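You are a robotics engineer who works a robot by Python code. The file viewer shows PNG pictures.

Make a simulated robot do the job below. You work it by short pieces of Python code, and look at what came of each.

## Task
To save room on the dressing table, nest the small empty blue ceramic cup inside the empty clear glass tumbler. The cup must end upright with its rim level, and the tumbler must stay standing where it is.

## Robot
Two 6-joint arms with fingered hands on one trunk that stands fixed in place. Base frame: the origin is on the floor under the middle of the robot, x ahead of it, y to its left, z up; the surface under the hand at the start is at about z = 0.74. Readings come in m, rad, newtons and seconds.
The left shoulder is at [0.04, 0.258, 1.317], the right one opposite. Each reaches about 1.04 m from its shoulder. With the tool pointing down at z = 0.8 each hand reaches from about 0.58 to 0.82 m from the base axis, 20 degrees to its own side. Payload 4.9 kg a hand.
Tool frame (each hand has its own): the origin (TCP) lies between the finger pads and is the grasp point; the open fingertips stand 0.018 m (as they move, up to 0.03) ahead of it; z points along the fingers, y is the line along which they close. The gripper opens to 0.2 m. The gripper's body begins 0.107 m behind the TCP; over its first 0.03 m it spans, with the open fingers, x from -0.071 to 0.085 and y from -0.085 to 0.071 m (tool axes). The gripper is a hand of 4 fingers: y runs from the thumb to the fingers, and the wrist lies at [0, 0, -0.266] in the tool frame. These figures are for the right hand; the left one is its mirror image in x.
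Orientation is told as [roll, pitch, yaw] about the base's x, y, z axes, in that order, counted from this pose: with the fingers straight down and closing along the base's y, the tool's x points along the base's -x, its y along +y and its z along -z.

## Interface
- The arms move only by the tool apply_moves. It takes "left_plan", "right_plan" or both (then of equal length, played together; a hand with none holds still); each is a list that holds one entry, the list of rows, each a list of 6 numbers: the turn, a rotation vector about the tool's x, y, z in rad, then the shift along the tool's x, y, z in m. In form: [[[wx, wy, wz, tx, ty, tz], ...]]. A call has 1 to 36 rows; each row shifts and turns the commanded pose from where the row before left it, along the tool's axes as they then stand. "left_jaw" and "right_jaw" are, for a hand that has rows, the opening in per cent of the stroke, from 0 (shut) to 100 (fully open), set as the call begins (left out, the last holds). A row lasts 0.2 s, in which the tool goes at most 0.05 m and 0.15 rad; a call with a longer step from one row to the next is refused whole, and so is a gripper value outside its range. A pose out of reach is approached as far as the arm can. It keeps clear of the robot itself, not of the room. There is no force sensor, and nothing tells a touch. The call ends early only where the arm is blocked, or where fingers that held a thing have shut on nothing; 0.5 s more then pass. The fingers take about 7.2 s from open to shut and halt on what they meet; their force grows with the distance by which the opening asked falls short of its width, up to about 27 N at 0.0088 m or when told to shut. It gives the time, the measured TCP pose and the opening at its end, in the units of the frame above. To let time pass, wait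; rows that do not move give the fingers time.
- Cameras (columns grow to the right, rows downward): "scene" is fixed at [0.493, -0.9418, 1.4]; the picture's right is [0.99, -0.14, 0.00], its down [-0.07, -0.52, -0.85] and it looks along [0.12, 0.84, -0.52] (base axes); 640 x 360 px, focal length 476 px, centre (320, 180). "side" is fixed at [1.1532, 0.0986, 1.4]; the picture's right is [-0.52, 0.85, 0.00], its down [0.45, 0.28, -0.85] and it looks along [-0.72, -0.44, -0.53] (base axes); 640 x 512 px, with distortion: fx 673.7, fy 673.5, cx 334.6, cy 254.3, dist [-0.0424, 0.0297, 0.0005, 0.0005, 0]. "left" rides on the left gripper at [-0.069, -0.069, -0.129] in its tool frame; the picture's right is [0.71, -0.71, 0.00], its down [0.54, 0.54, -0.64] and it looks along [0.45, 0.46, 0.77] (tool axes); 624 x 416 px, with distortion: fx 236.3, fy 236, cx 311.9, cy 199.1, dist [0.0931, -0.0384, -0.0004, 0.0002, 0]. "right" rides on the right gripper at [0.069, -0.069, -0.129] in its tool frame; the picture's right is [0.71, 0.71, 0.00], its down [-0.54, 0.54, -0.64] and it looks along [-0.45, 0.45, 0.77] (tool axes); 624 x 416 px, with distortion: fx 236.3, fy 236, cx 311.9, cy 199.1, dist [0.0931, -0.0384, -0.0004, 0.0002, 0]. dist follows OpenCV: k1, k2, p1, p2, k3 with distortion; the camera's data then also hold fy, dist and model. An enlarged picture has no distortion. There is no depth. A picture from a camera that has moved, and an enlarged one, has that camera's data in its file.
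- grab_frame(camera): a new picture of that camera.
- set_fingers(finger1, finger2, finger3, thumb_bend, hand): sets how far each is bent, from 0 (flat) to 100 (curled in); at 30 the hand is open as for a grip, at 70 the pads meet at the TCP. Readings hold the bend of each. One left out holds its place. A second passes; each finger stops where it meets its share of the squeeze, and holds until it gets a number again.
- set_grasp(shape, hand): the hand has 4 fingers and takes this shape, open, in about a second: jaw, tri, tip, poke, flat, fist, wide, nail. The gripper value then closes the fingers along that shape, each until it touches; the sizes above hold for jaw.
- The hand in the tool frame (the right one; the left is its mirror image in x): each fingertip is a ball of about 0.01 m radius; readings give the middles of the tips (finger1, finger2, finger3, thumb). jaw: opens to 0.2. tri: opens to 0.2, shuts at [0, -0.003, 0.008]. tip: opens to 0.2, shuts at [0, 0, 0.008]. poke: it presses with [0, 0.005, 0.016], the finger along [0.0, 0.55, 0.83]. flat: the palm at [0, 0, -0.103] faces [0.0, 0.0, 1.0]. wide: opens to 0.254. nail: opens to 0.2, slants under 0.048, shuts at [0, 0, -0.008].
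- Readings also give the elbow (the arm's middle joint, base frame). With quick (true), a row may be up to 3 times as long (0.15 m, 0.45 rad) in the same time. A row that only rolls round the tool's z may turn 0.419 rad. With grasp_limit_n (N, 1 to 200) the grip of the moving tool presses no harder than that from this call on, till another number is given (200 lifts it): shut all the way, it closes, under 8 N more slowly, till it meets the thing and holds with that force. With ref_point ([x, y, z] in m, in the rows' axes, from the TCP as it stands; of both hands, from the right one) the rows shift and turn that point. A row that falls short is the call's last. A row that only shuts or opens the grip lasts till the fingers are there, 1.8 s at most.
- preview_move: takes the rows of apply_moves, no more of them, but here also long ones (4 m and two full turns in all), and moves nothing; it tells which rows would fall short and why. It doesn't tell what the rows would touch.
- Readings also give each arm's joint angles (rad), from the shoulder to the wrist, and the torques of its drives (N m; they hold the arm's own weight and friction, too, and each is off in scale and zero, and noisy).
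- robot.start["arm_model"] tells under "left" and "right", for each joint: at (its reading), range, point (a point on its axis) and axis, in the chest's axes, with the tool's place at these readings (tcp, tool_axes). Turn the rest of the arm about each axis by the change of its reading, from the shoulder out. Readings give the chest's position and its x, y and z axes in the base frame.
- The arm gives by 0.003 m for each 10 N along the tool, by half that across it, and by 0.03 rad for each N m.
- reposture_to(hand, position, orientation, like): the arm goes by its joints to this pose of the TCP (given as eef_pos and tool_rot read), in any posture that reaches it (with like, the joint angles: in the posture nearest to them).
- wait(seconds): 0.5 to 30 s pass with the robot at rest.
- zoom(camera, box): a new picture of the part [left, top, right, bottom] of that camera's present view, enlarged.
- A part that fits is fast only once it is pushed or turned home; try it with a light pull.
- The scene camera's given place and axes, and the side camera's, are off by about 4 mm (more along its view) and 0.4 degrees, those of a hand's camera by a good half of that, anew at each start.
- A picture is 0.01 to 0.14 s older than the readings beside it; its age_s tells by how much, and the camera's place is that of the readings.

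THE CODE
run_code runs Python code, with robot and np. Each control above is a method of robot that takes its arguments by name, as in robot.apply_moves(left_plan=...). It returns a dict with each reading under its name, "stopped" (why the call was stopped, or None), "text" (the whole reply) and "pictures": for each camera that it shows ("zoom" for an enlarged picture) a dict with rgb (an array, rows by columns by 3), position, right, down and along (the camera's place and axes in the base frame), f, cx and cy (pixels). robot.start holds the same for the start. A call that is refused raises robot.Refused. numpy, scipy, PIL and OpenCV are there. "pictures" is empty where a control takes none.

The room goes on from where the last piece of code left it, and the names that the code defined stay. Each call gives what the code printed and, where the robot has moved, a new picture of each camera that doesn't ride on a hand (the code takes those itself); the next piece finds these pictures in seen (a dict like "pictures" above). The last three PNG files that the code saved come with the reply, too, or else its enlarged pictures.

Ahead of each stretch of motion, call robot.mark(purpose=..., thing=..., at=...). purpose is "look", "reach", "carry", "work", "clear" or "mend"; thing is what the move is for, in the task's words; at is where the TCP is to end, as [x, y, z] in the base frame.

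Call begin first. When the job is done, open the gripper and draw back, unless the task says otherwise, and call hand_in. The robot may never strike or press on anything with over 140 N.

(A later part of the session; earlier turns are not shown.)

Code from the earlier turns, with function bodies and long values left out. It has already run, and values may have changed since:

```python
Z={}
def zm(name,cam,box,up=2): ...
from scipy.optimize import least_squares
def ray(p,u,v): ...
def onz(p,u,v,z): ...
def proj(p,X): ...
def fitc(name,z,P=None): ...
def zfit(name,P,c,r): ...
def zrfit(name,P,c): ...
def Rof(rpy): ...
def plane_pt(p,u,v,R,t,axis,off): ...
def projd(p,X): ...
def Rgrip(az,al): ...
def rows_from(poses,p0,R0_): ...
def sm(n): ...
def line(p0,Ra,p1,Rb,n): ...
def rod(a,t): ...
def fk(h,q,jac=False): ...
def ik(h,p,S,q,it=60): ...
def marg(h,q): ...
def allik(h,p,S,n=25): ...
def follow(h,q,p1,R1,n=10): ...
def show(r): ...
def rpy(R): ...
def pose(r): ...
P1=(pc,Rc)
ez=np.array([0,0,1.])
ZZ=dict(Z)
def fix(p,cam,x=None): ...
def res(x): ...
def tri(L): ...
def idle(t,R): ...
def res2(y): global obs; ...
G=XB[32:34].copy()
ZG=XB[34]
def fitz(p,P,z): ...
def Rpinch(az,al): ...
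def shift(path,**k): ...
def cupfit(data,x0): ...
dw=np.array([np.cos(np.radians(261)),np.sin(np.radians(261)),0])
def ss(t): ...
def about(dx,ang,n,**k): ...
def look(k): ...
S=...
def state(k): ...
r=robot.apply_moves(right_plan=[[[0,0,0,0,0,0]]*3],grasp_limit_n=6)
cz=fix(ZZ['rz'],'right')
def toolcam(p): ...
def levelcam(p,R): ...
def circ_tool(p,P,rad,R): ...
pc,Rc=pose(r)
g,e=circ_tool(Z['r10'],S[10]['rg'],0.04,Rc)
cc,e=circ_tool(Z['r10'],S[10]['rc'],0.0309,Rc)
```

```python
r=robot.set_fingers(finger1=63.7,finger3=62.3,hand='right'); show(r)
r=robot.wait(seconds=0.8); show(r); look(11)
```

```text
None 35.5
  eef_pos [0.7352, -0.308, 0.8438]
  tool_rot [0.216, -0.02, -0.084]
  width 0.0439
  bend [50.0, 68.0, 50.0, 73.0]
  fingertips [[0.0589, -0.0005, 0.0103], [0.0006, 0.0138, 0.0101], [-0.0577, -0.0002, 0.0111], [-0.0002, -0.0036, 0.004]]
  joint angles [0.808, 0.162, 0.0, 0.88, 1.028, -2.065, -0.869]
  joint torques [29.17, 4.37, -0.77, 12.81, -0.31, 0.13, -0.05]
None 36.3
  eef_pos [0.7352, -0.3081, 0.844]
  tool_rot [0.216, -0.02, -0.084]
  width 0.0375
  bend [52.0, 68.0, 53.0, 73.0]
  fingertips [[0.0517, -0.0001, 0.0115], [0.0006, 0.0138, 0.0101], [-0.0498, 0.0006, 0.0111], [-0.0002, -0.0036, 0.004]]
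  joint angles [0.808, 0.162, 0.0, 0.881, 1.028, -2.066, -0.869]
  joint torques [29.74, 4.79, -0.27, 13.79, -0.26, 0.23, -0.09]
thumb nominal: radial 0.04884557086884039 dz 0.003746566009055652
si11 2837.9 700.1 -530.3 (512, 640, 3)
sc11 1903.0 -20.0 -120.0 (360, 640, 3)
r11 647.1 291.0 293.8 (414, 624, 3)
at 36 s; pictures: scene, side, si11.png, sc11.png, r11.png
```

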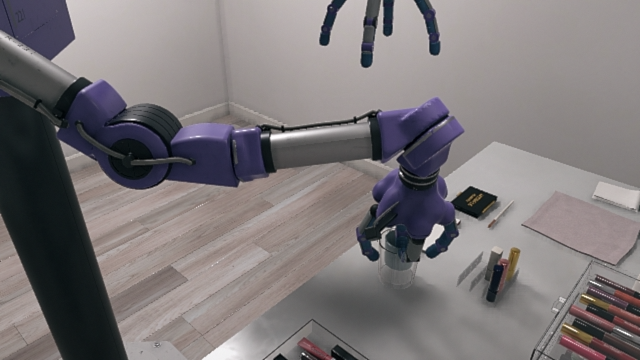

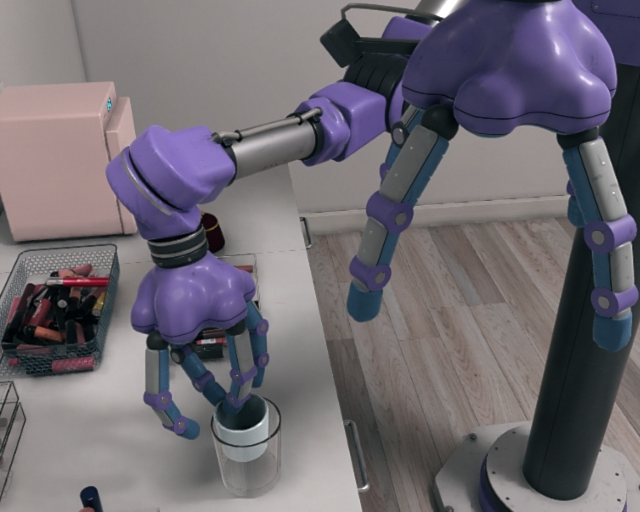

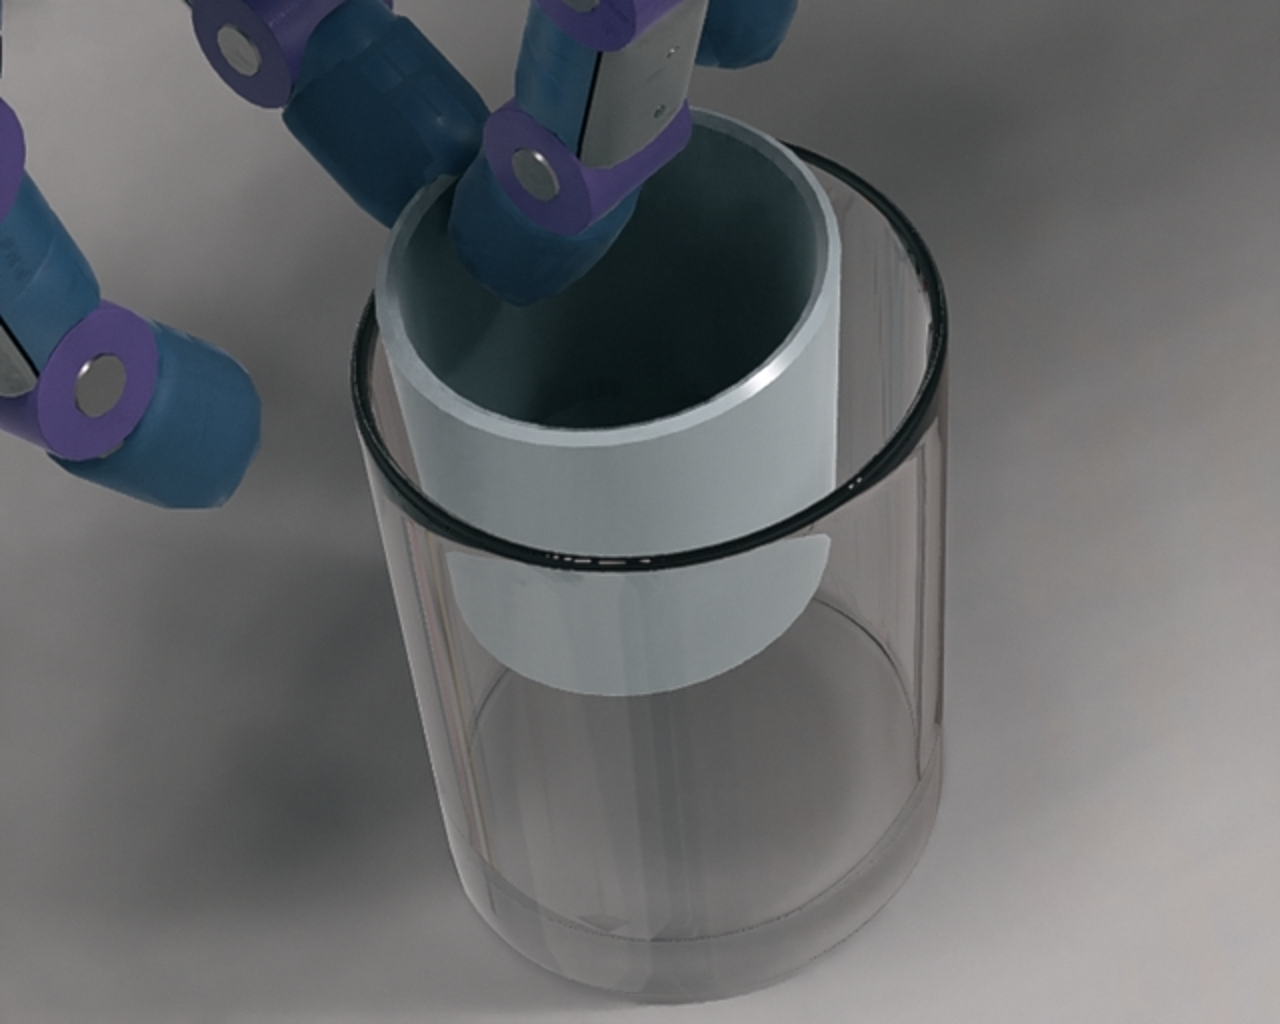

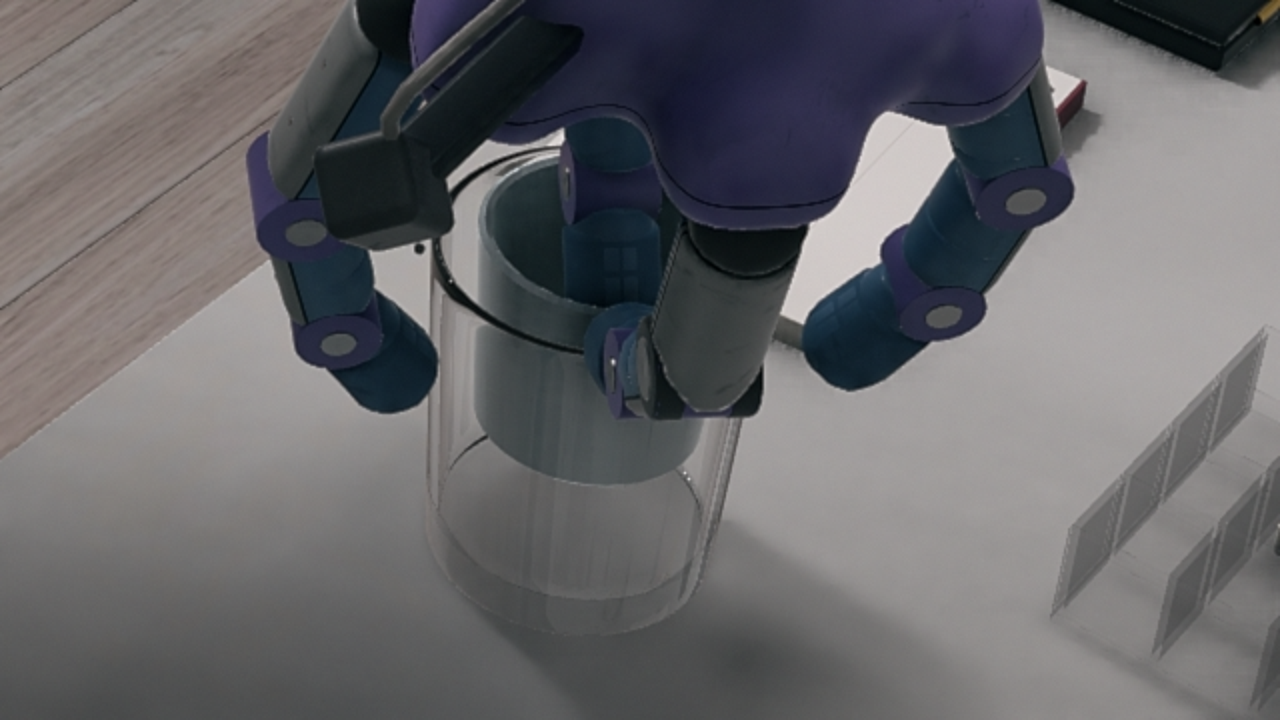

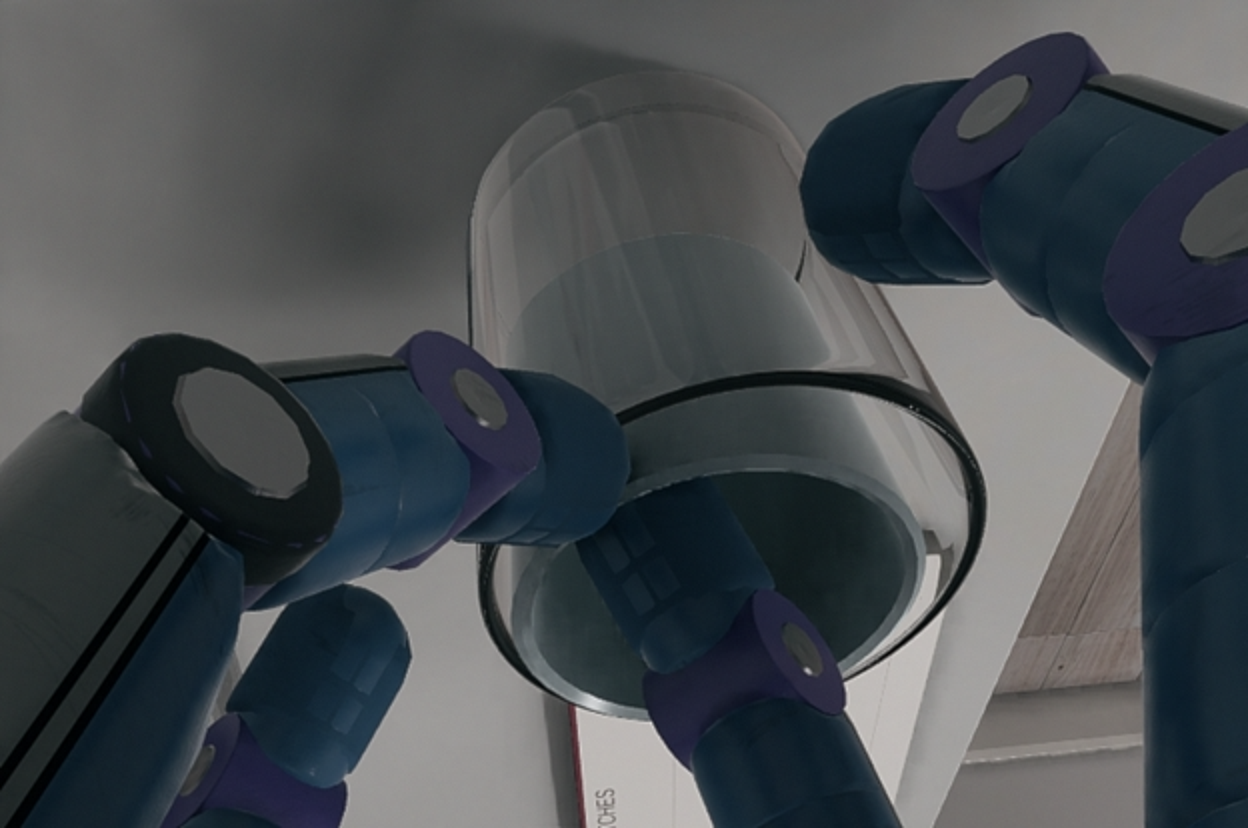

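```python
r=robot.wait(seconds=3.0); show(r); look(12)
```

```text
None 39.3
  eef_pos [0.7351, -0.3081, 0.8434]
  tool_rot [0.216, -0.018, -0.084]
  width 0.0135
  bend [63.0, 68.0, 62.0, 69.0]
  fingertips [[0.0274, 0.0003, 0.0077], [0.0006, 0.0138, 0.0101], [-0.0298, 0.0005, 0.0092], [0.0003, -0.005, 0.0052]]
  joint angles [0.808, 0.162, 0.0, 0.88, 1.028, -2.065, -0.869]
  joint torques [30.2, 3.86, -1.76, 14.53, -0.13, 0.13, 0.02]
thumb nominal: radial 0.04886255288577978 dz 0.003144617353185053
si12 2837.9 700.1 -530.3 (512, 640, 3)
sc12 1903.0 -20.0 -120.0 (360, 640, 3)
r12 647.1 291.0 293.8 (414, 624, 3)
at 39 s; pictures: scene, side, si12.png, sc12.png, r12.png
```

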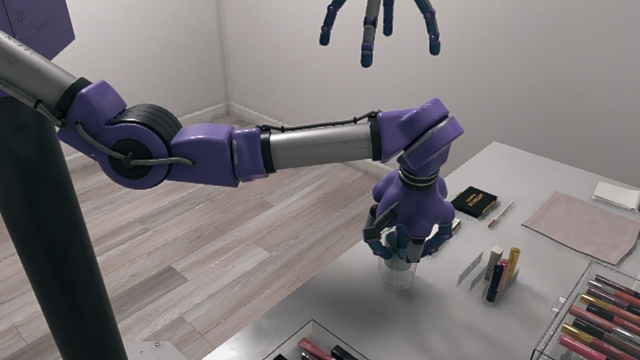

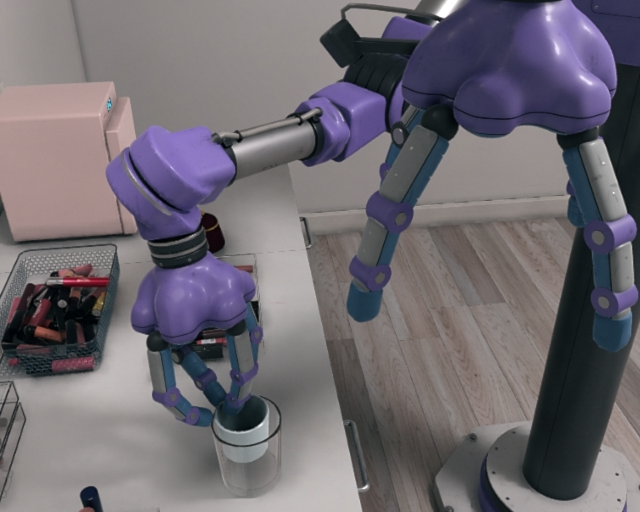

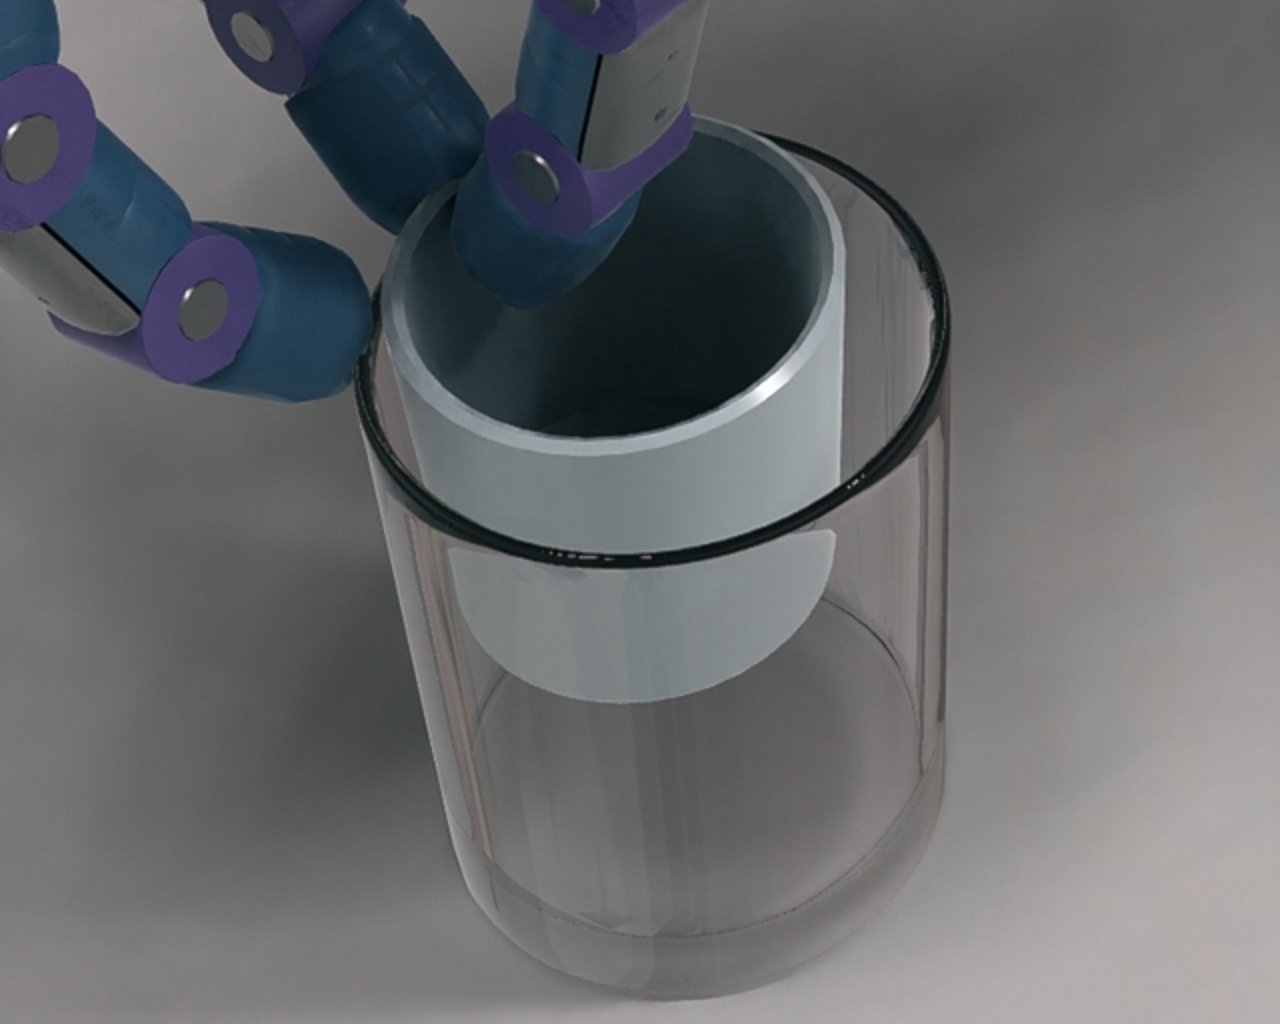

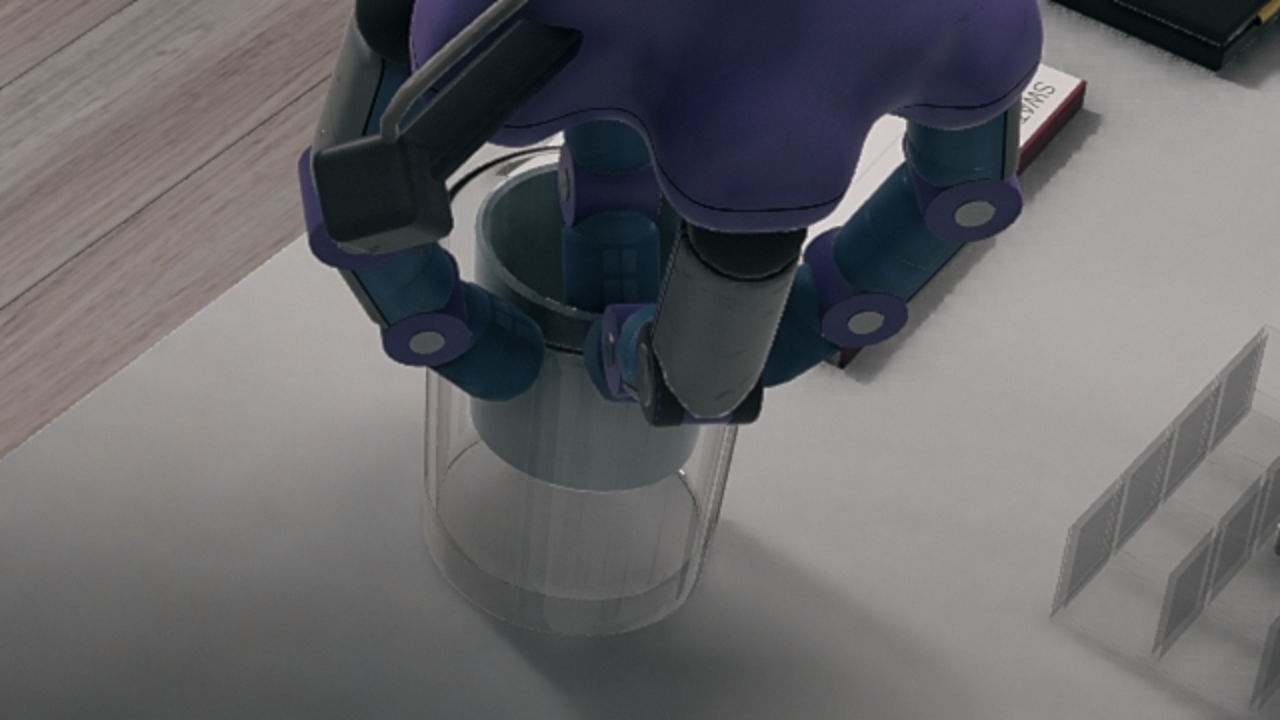

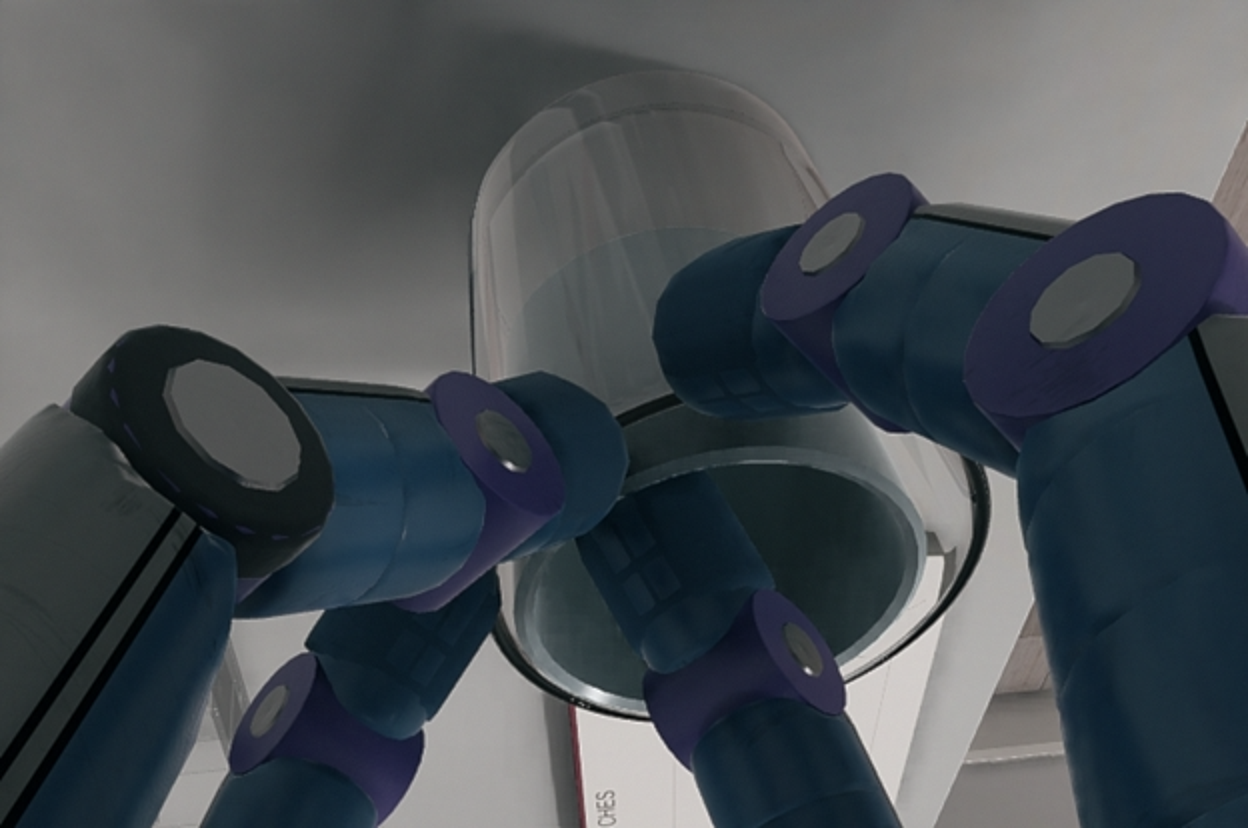

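```python
r=about(-ez*0.003-dw*0.0005,7,4); show(r); look(13)
```

```text
None 40.4
  eef_pos [0.7355, -0.3068, 0.8421]
  tool_rot [0.091, -0.009, -0.084]
  width 0.0135
  bend [63.0, 67.0, 62.0, 69.0]
  fingertips [[0.0274, 0.0003, 0.0077], [0.0009, 0.0139, 0.0103], [-0.0291, -0.0002, 0.0071], [0.0005, -0.0038, 0.0041]]
  joint angles [0.822, 0.113, 0.0, 0.874, 0.878, -2.082, -0.841]
  joint torques [27.8, 3.33, -0.75, 12.9, -0.6, -0.08, -0.1]
thumb nominal: radial 0.0486219005333289 dz 0.0025884772480733176
si13 2837.9 700.1 -530.3 (512, 640, 3)
sc13 1903.0 -20.0 -120.0 (360, 640, 3)
r13 647.1 291.0 293.8 (414, 624, 3)
at 40 s; pictures: scene, side, si13.png, sc13.png, r13.png
```

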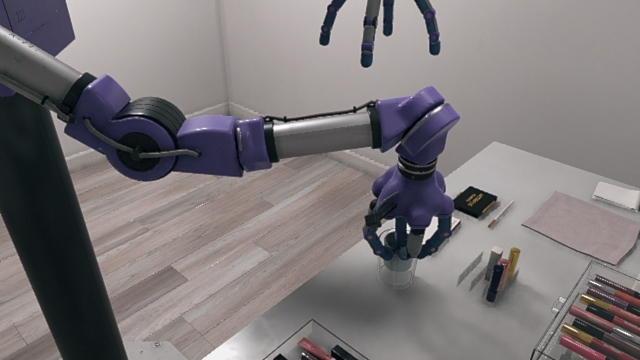

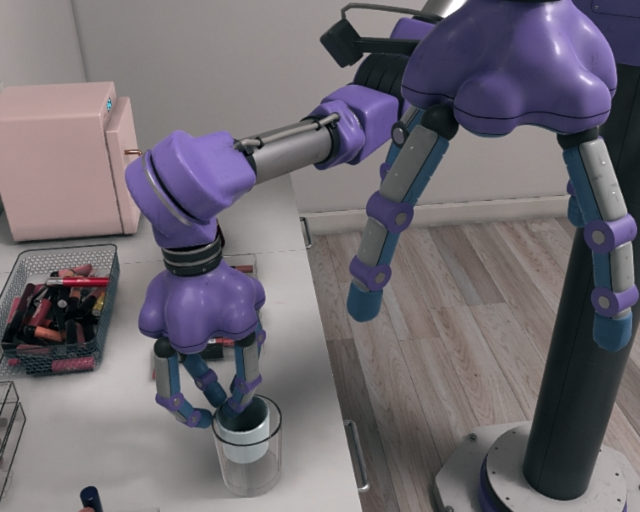

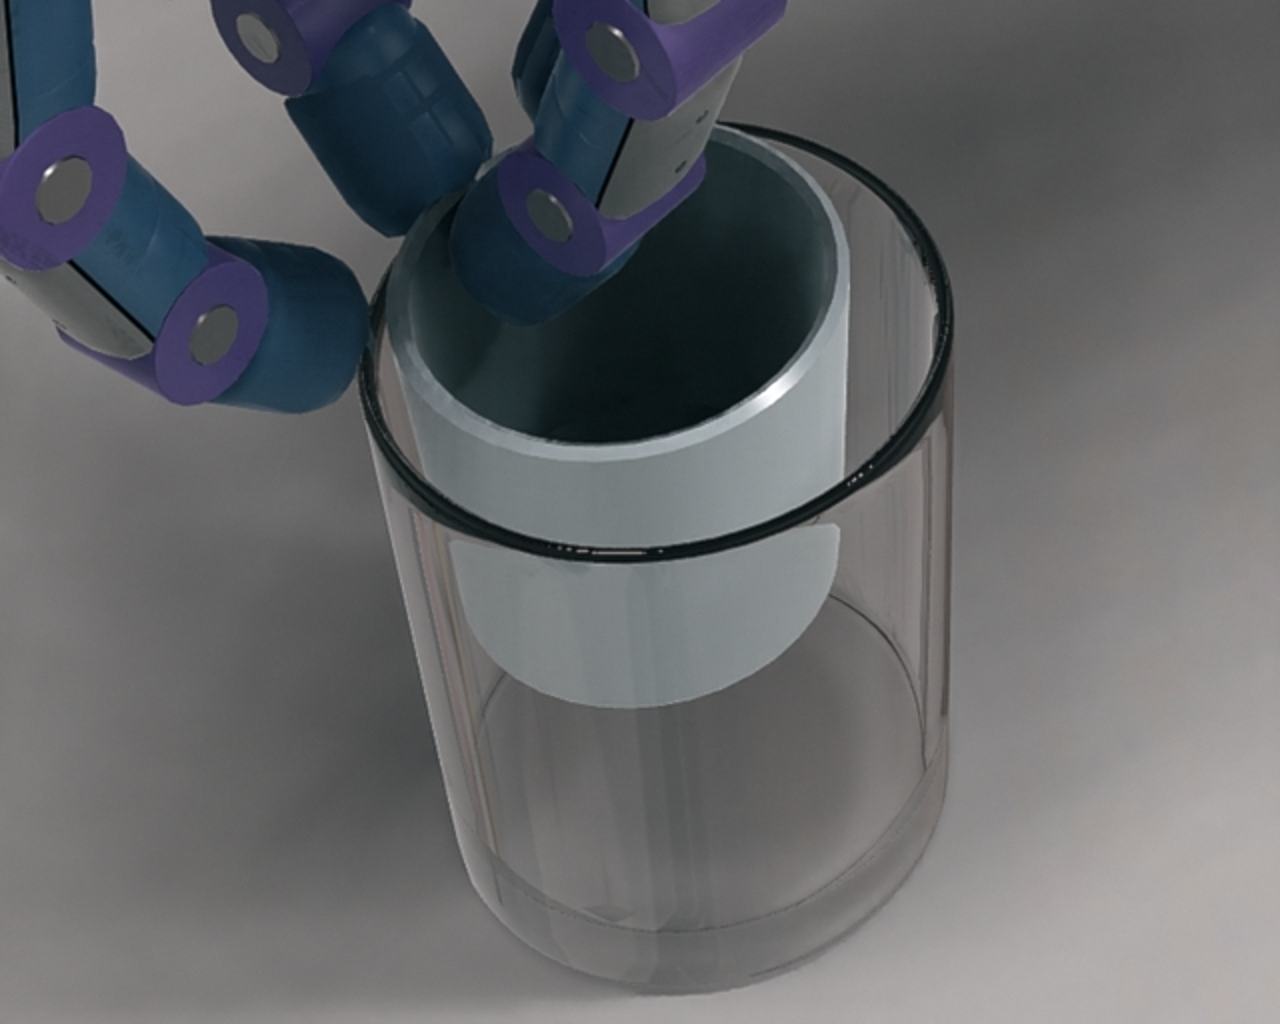

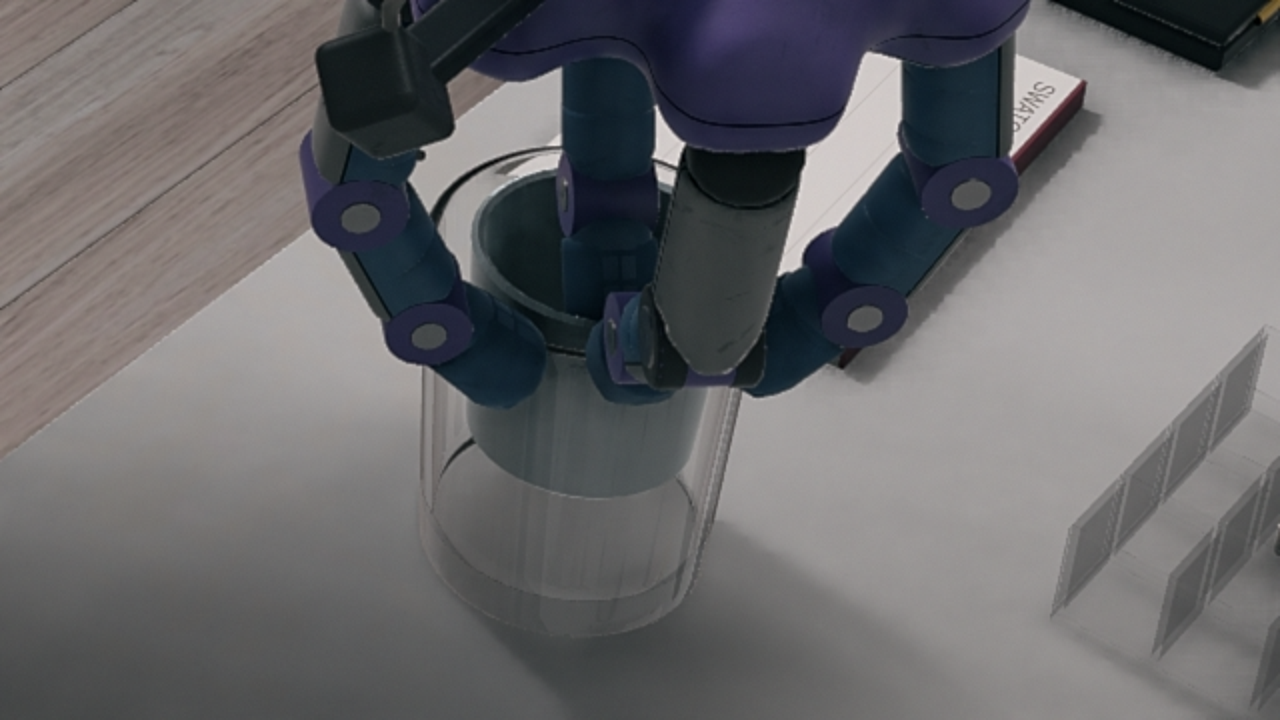

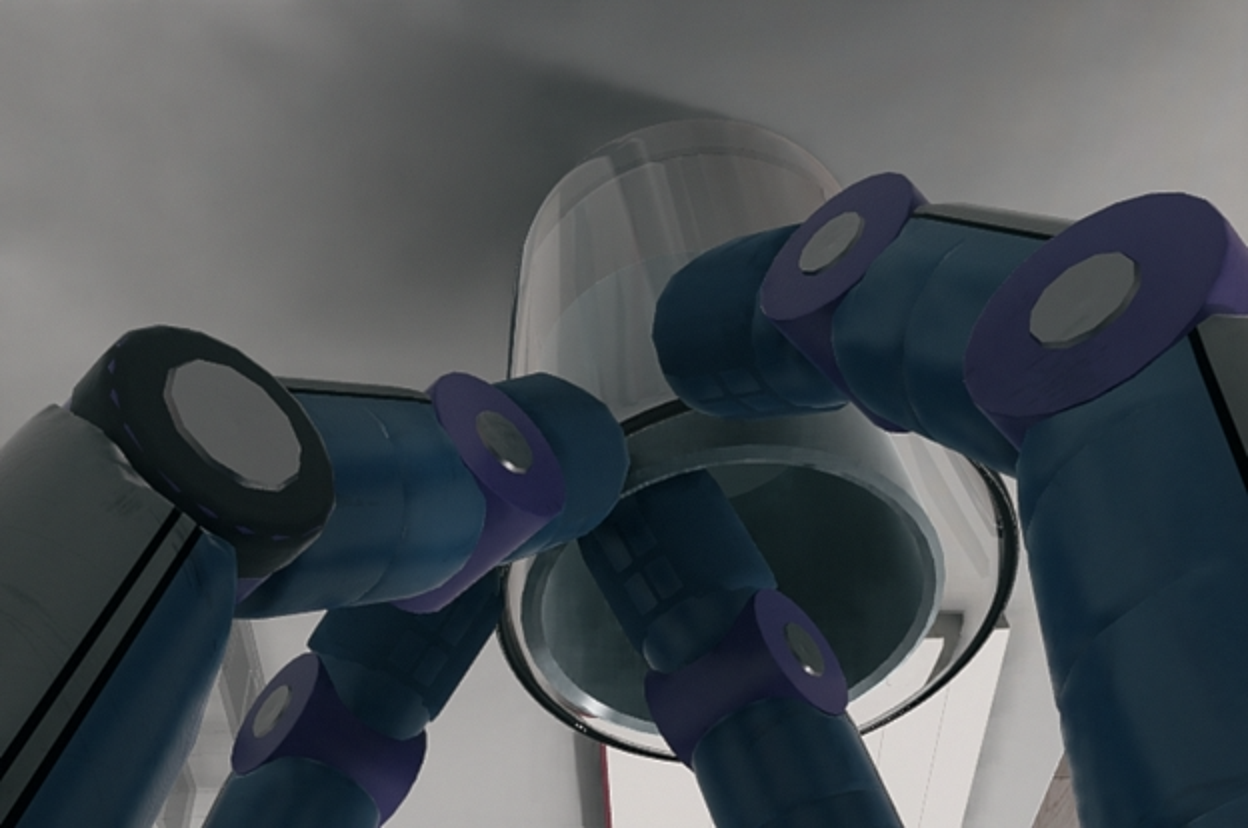

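```python
pc,Rc=pose(r)
g,e=circ_tool(Z['r13'],[(622,422),(675,401),(975,450),(1005,490),(1019,550),(1000,620),(950,680),(880,727),(660,759),(590,745),(535,710),(500,650)],0.04,Rc); print(g,Rc.T@g,e)
cc,e=circ_tool(Z['r13'],[(521,620),(535,562),(680,455),(760,445),(850,460),(915,505),(944,575),(925,640),(870,700),(660,735),(590,716),(540,675)],0.0309,Rc); print(cc,cc-g,e)
for i,X in enumerate(r['right_fingertips']):
    X=Rc@np.array(X); print(i+1,'r glass',round(np.hypot(*(X-g)[:2]),4),'dz',round((X-g)[2],4),'r cup',round(np.hypot(*(X-cc)[:2]),4),round((X-cc)[2],4))
a=fix(Z['si13'],'side'); b=fix(Z['sc13'],'scene')
gs_=fitz(a,[(358,375),(618,563),(735,546),(530,555),(954,315),(935,242),(890,184),(830,146),(750,123)],ZG)[0]; print(gs_[:2]-G,gs_[2],Rc.T@(np.r_[gs_[:2],ZG]-pc))
zm('rr','right',[250,140,390,233]); zm('sv','scene',[350,220,457,280])
```

```text
[ 0.0042  0.0395 -0.0118] [-0.0008  0.0385  0.0154] 0.0007407892978860547
[ 0.0043  0.0349 -0.007 ] [ 0.0001 -0.0047  0.0048] 0.0013224272890158817
1 r glass 0.048 dz 0.0039 r cup 0.0446 -0.0009
2 r glass 0.025 dz 0.0028 r cup 0.0205 -0.002
3 r glass 0.0484 dz 0.005 r cup 0.0444 0.0002
4 r glass 0.0432 dz 0.0074 r cup 0.0386 0.0026
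[-0.003  -0.0009] 0.04010993337725448 [-0.0015  0.0396  0.0147]
rr 1055.3 276.6 262.6 (414, 624, 3)
sv 2845.5 -179.4 -238.7 (360, 640, 3)
at 40 s; pictures: rr.png, sv.png
```

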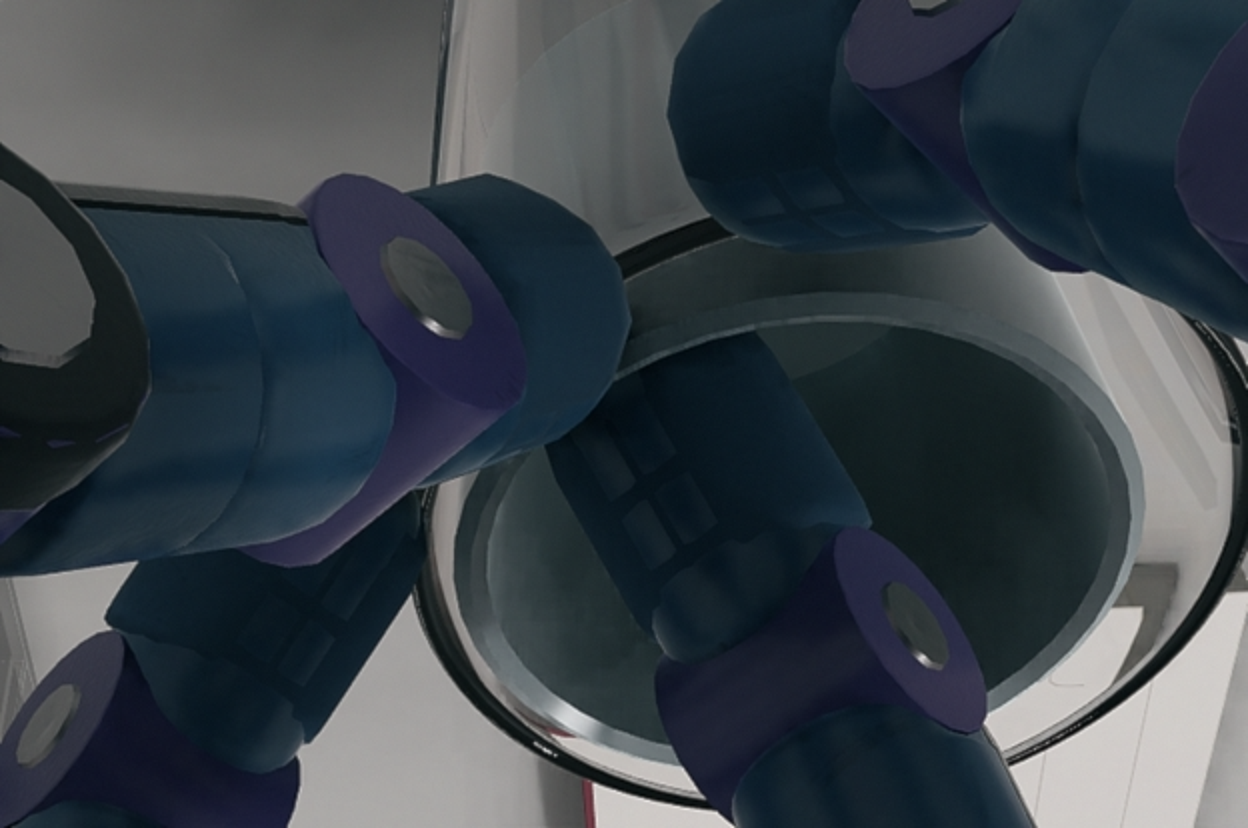

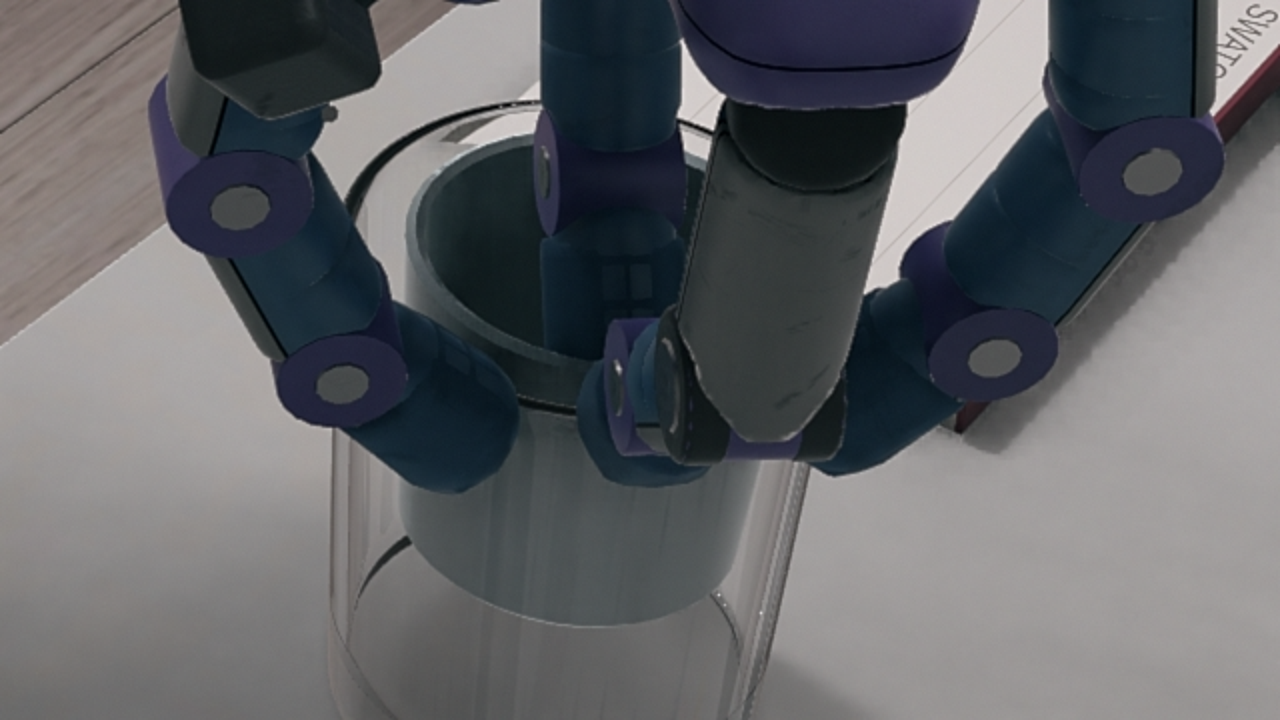

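```python
r=robot.set_fingers(finger1=65,finger3=64,hand='right'); show(r)
r=robot.set_fingers(finger2=72,thumb_bend=64,hand='right'); show(r); look(14)
```

```text
None 41.2
  eef_pos [0.7353, -0.3069, 0.8418]
  tool_rot [0.091, -0.009, -0.084]
  width 0.0117
  bend [63.0, 67.0, 63.0, 72.0]
  fingertips [[0.0262, 0.0, 0.0089], [0.0, 0.0156, 0.0101], [-0.0267, -0.0012, 0.0091], [0.0005, -0.0038, 0.0041]]
  joint angles [0.822, 0.112, 0.0, 0.873, 0.876, -2.082, -0.843]
  joint torques [28.84, 2.76, -0.57, 12.24, -0.32, 0.08, 0.0]
None 42.5
  eef_pos [0.7338, -0.3067, 0.8389]
  tool_rot [0.093, -0.004, -0.084]
  width 0.0108
  bend [65.0, 66.0, 64.0, 67.0]
  fingertips [[0.0217, -0.0003, 0.008], [0.0007, 0.0174, 0.0094], [-0.0244, 0.0, 0.0092], [0.0004, -0.0135, 0.0062]]
  joint angles [0.819, 0.112, 0.0, 0.869, 0.874, -2.077, -0.845]
  joint torques [32.29, 2.14, -0.61, 15.29, 0.1, 0.35, 0.03]
thumb nominal: radial 0.04877531217834494 dz -0.0006289016451934692
si14 2837.9 700.1 -530.3 (512, 640, 3)
sc14 1903.0 -20.0 -120.0 (360, 640, 3)
r14 647.1 291.0 293.8 (414, 624, 3)
at 42 s; pictures: scene, side, si14.png, sc14.png, r14.png
```

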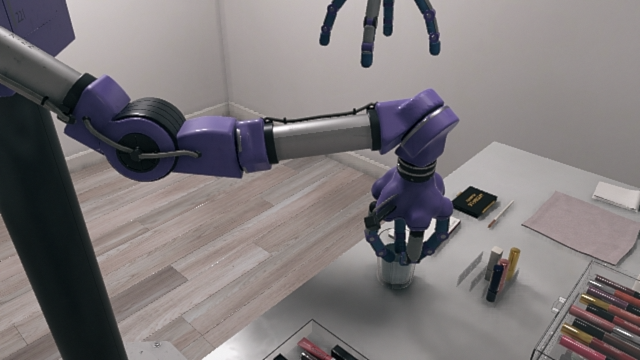

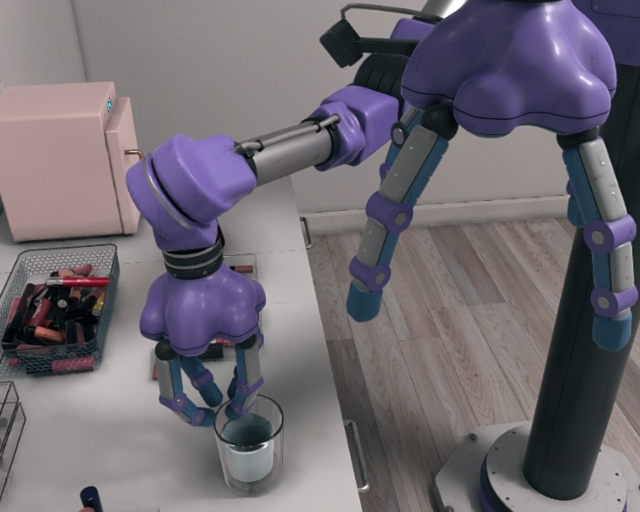

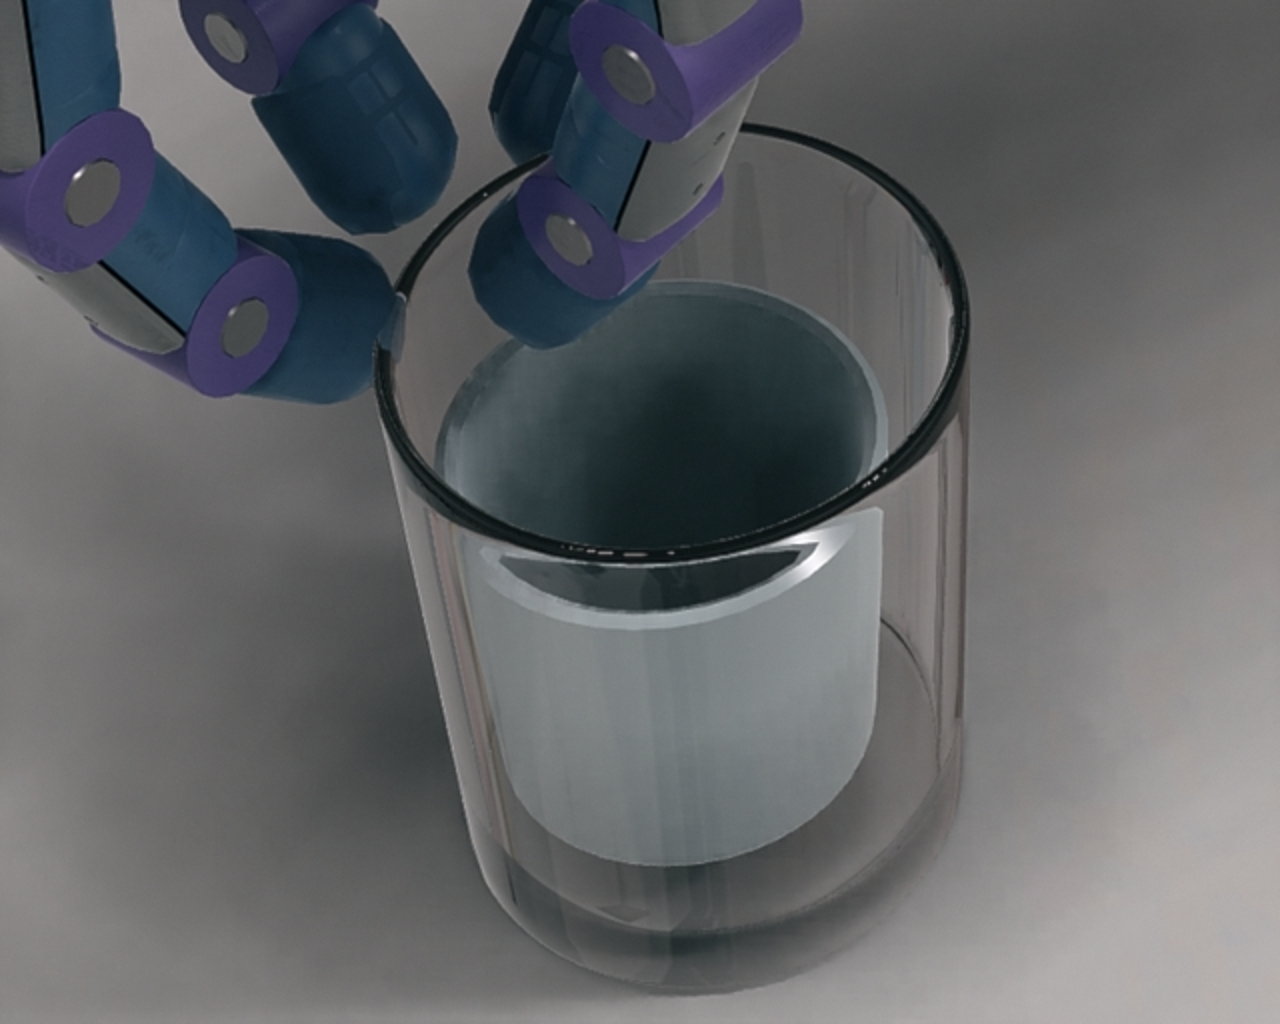

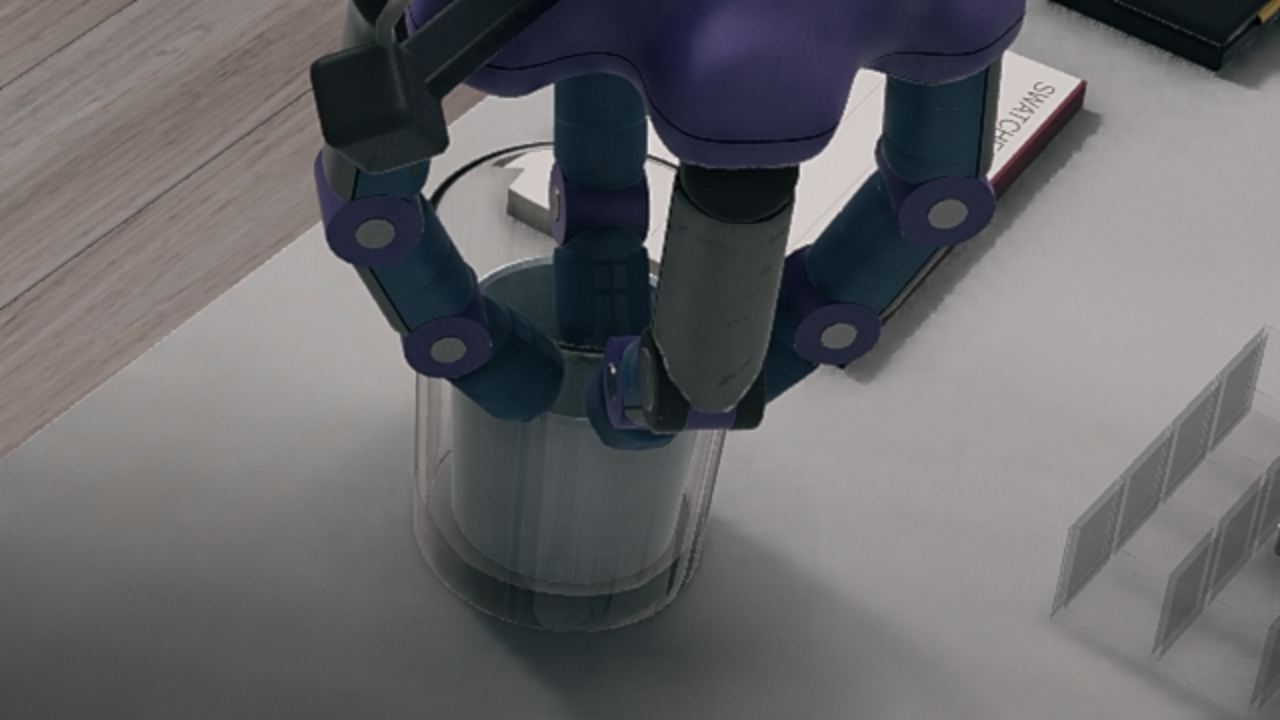

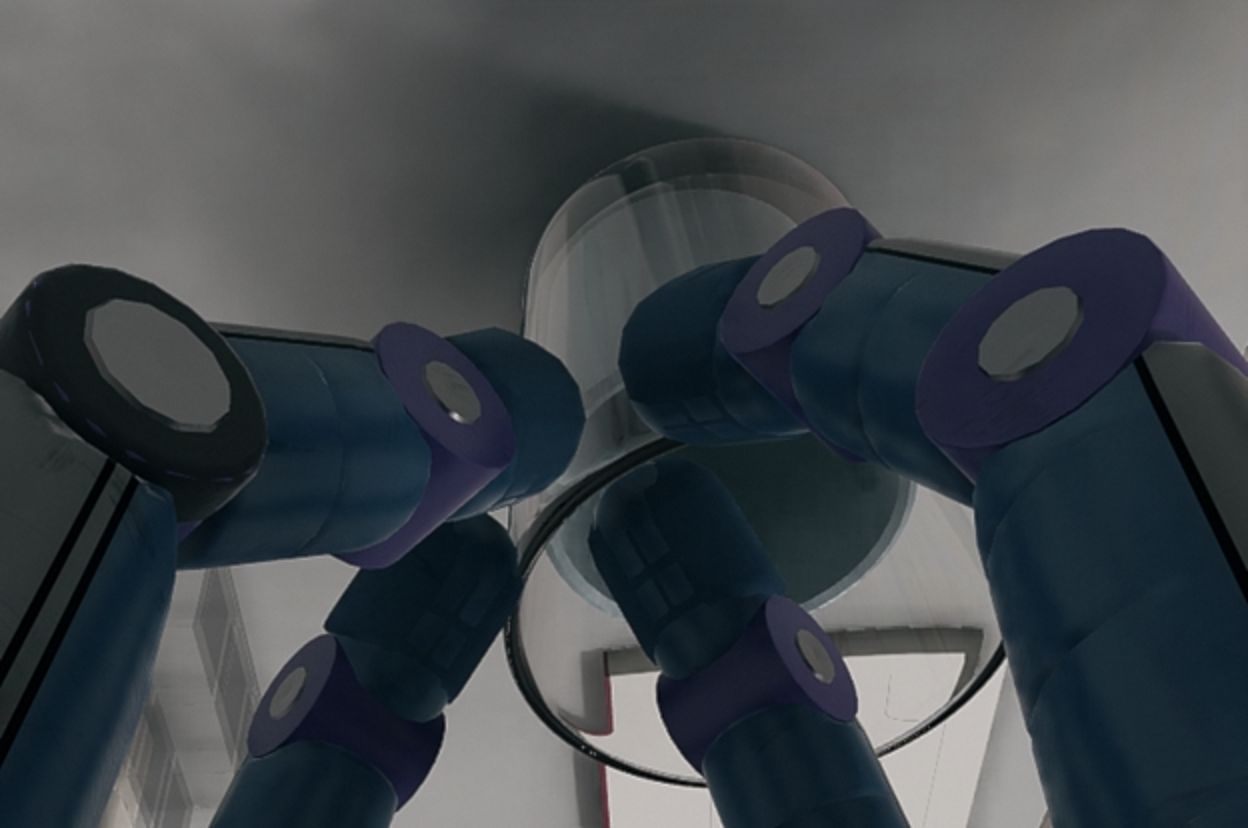

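```python
pc,Rc=pose(r); end=pc+np.array([-0.035,-0.03,0.14])
robot.mark(purpose='clear',thing='small blue ceramic cup',at=end.tolist())
r=robot.set_fingers(finger1=55,finger2=62,finger3=55,thumb_bend=58,hand='right'); show(r)
path=[(pc+np.r_[(end-pc)[:2]*ss((s-0.15)/0.85),0.14*s],Rc) for s in sm(11)]
r=robot.apply_moves(right_plan=rows_from(path,pc,Rc),right_jaw=100,grasp_limit_n=200); show(r)
r=robot.wait(seconds=3.0); show(r)
zm('sif','side',[175,390,315,502]); zm('scf','scene',[340,222,464,292]); zm('rf','right',[270,30,440,143])
```

```text
None 43.8
  eef_pos [0.7342, -0.3069, 0.838]
  tool_rot [0.093, -0.004, -0.084]
  width 0.023
  bend [63.0, 64.0, 61.0, 62.0]
  fingertips [[0.0284, 0.0005, 0.008], [0.0004, 0.0225, 0.0103], [-0.0309, 0.0, 0.0094], [0.0002, -0.0259, 0.0053]]
  joint angles [0.82, 0.112, 0.0, 0.869, 0.873, -2.077, -0.845]
  joint torques [33.14, 2.42, -0.26, 14.77, -0.26, 0.2, -0.03]
None 46.4
  eef_pos [0.7001, -0.3357, 0.9788]
  tool_rot [0.091, -0.005, -0.083]
  width 0.1998
  bend [30.0, 30.0, 30.0, 29.0]
  fingertips [[0.1098, 0.0009, 0.0074], [0.0005, 0.1096, 0.0081], [-0.1098, 0.0003, 0.008], [0.0001, -0.1101, 0.0087]]
  joint angles [0.815, 0.192, 0.0, 1.232, 1.48, -2.787, -0.283]
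  joint torques [31.06, 4.01, -0.21, 14.16, -0.2, 0.12, -0.03]
None 49.4
  eef_pos [0.7001, -0.3356, 0.9785]
  tool_rot [0.094, -0.006, -0.084]
  width 0.1998
  bend [30.0, 30.0, 30.0, 29.0]
  fingertips [[0.1098, 0.0009, 0.0074], [0.0005, 0.1096, 0.0081], [-0.1098, 0.0003, 0.008], [0.0001, -0.1101, 0.0087]]
  joint angles [0.815, 0.192, 0.0, 1.23, 1.48, -2.789, -0.284]
  joint torques [31.72, 4.63, -1.89, 14.14, -0.28, 0.16, -0.03]
sif 3037.8 726.6 -613.0 (512, 640, 3)
scf 2446.7 -101.7 -216.0 (360, 640, 3)
rf 886.7 155.9 615.4 (414, 624, 3)
at 49 s; pictures: scene, side, sif.png, scf.png, rf.png
```

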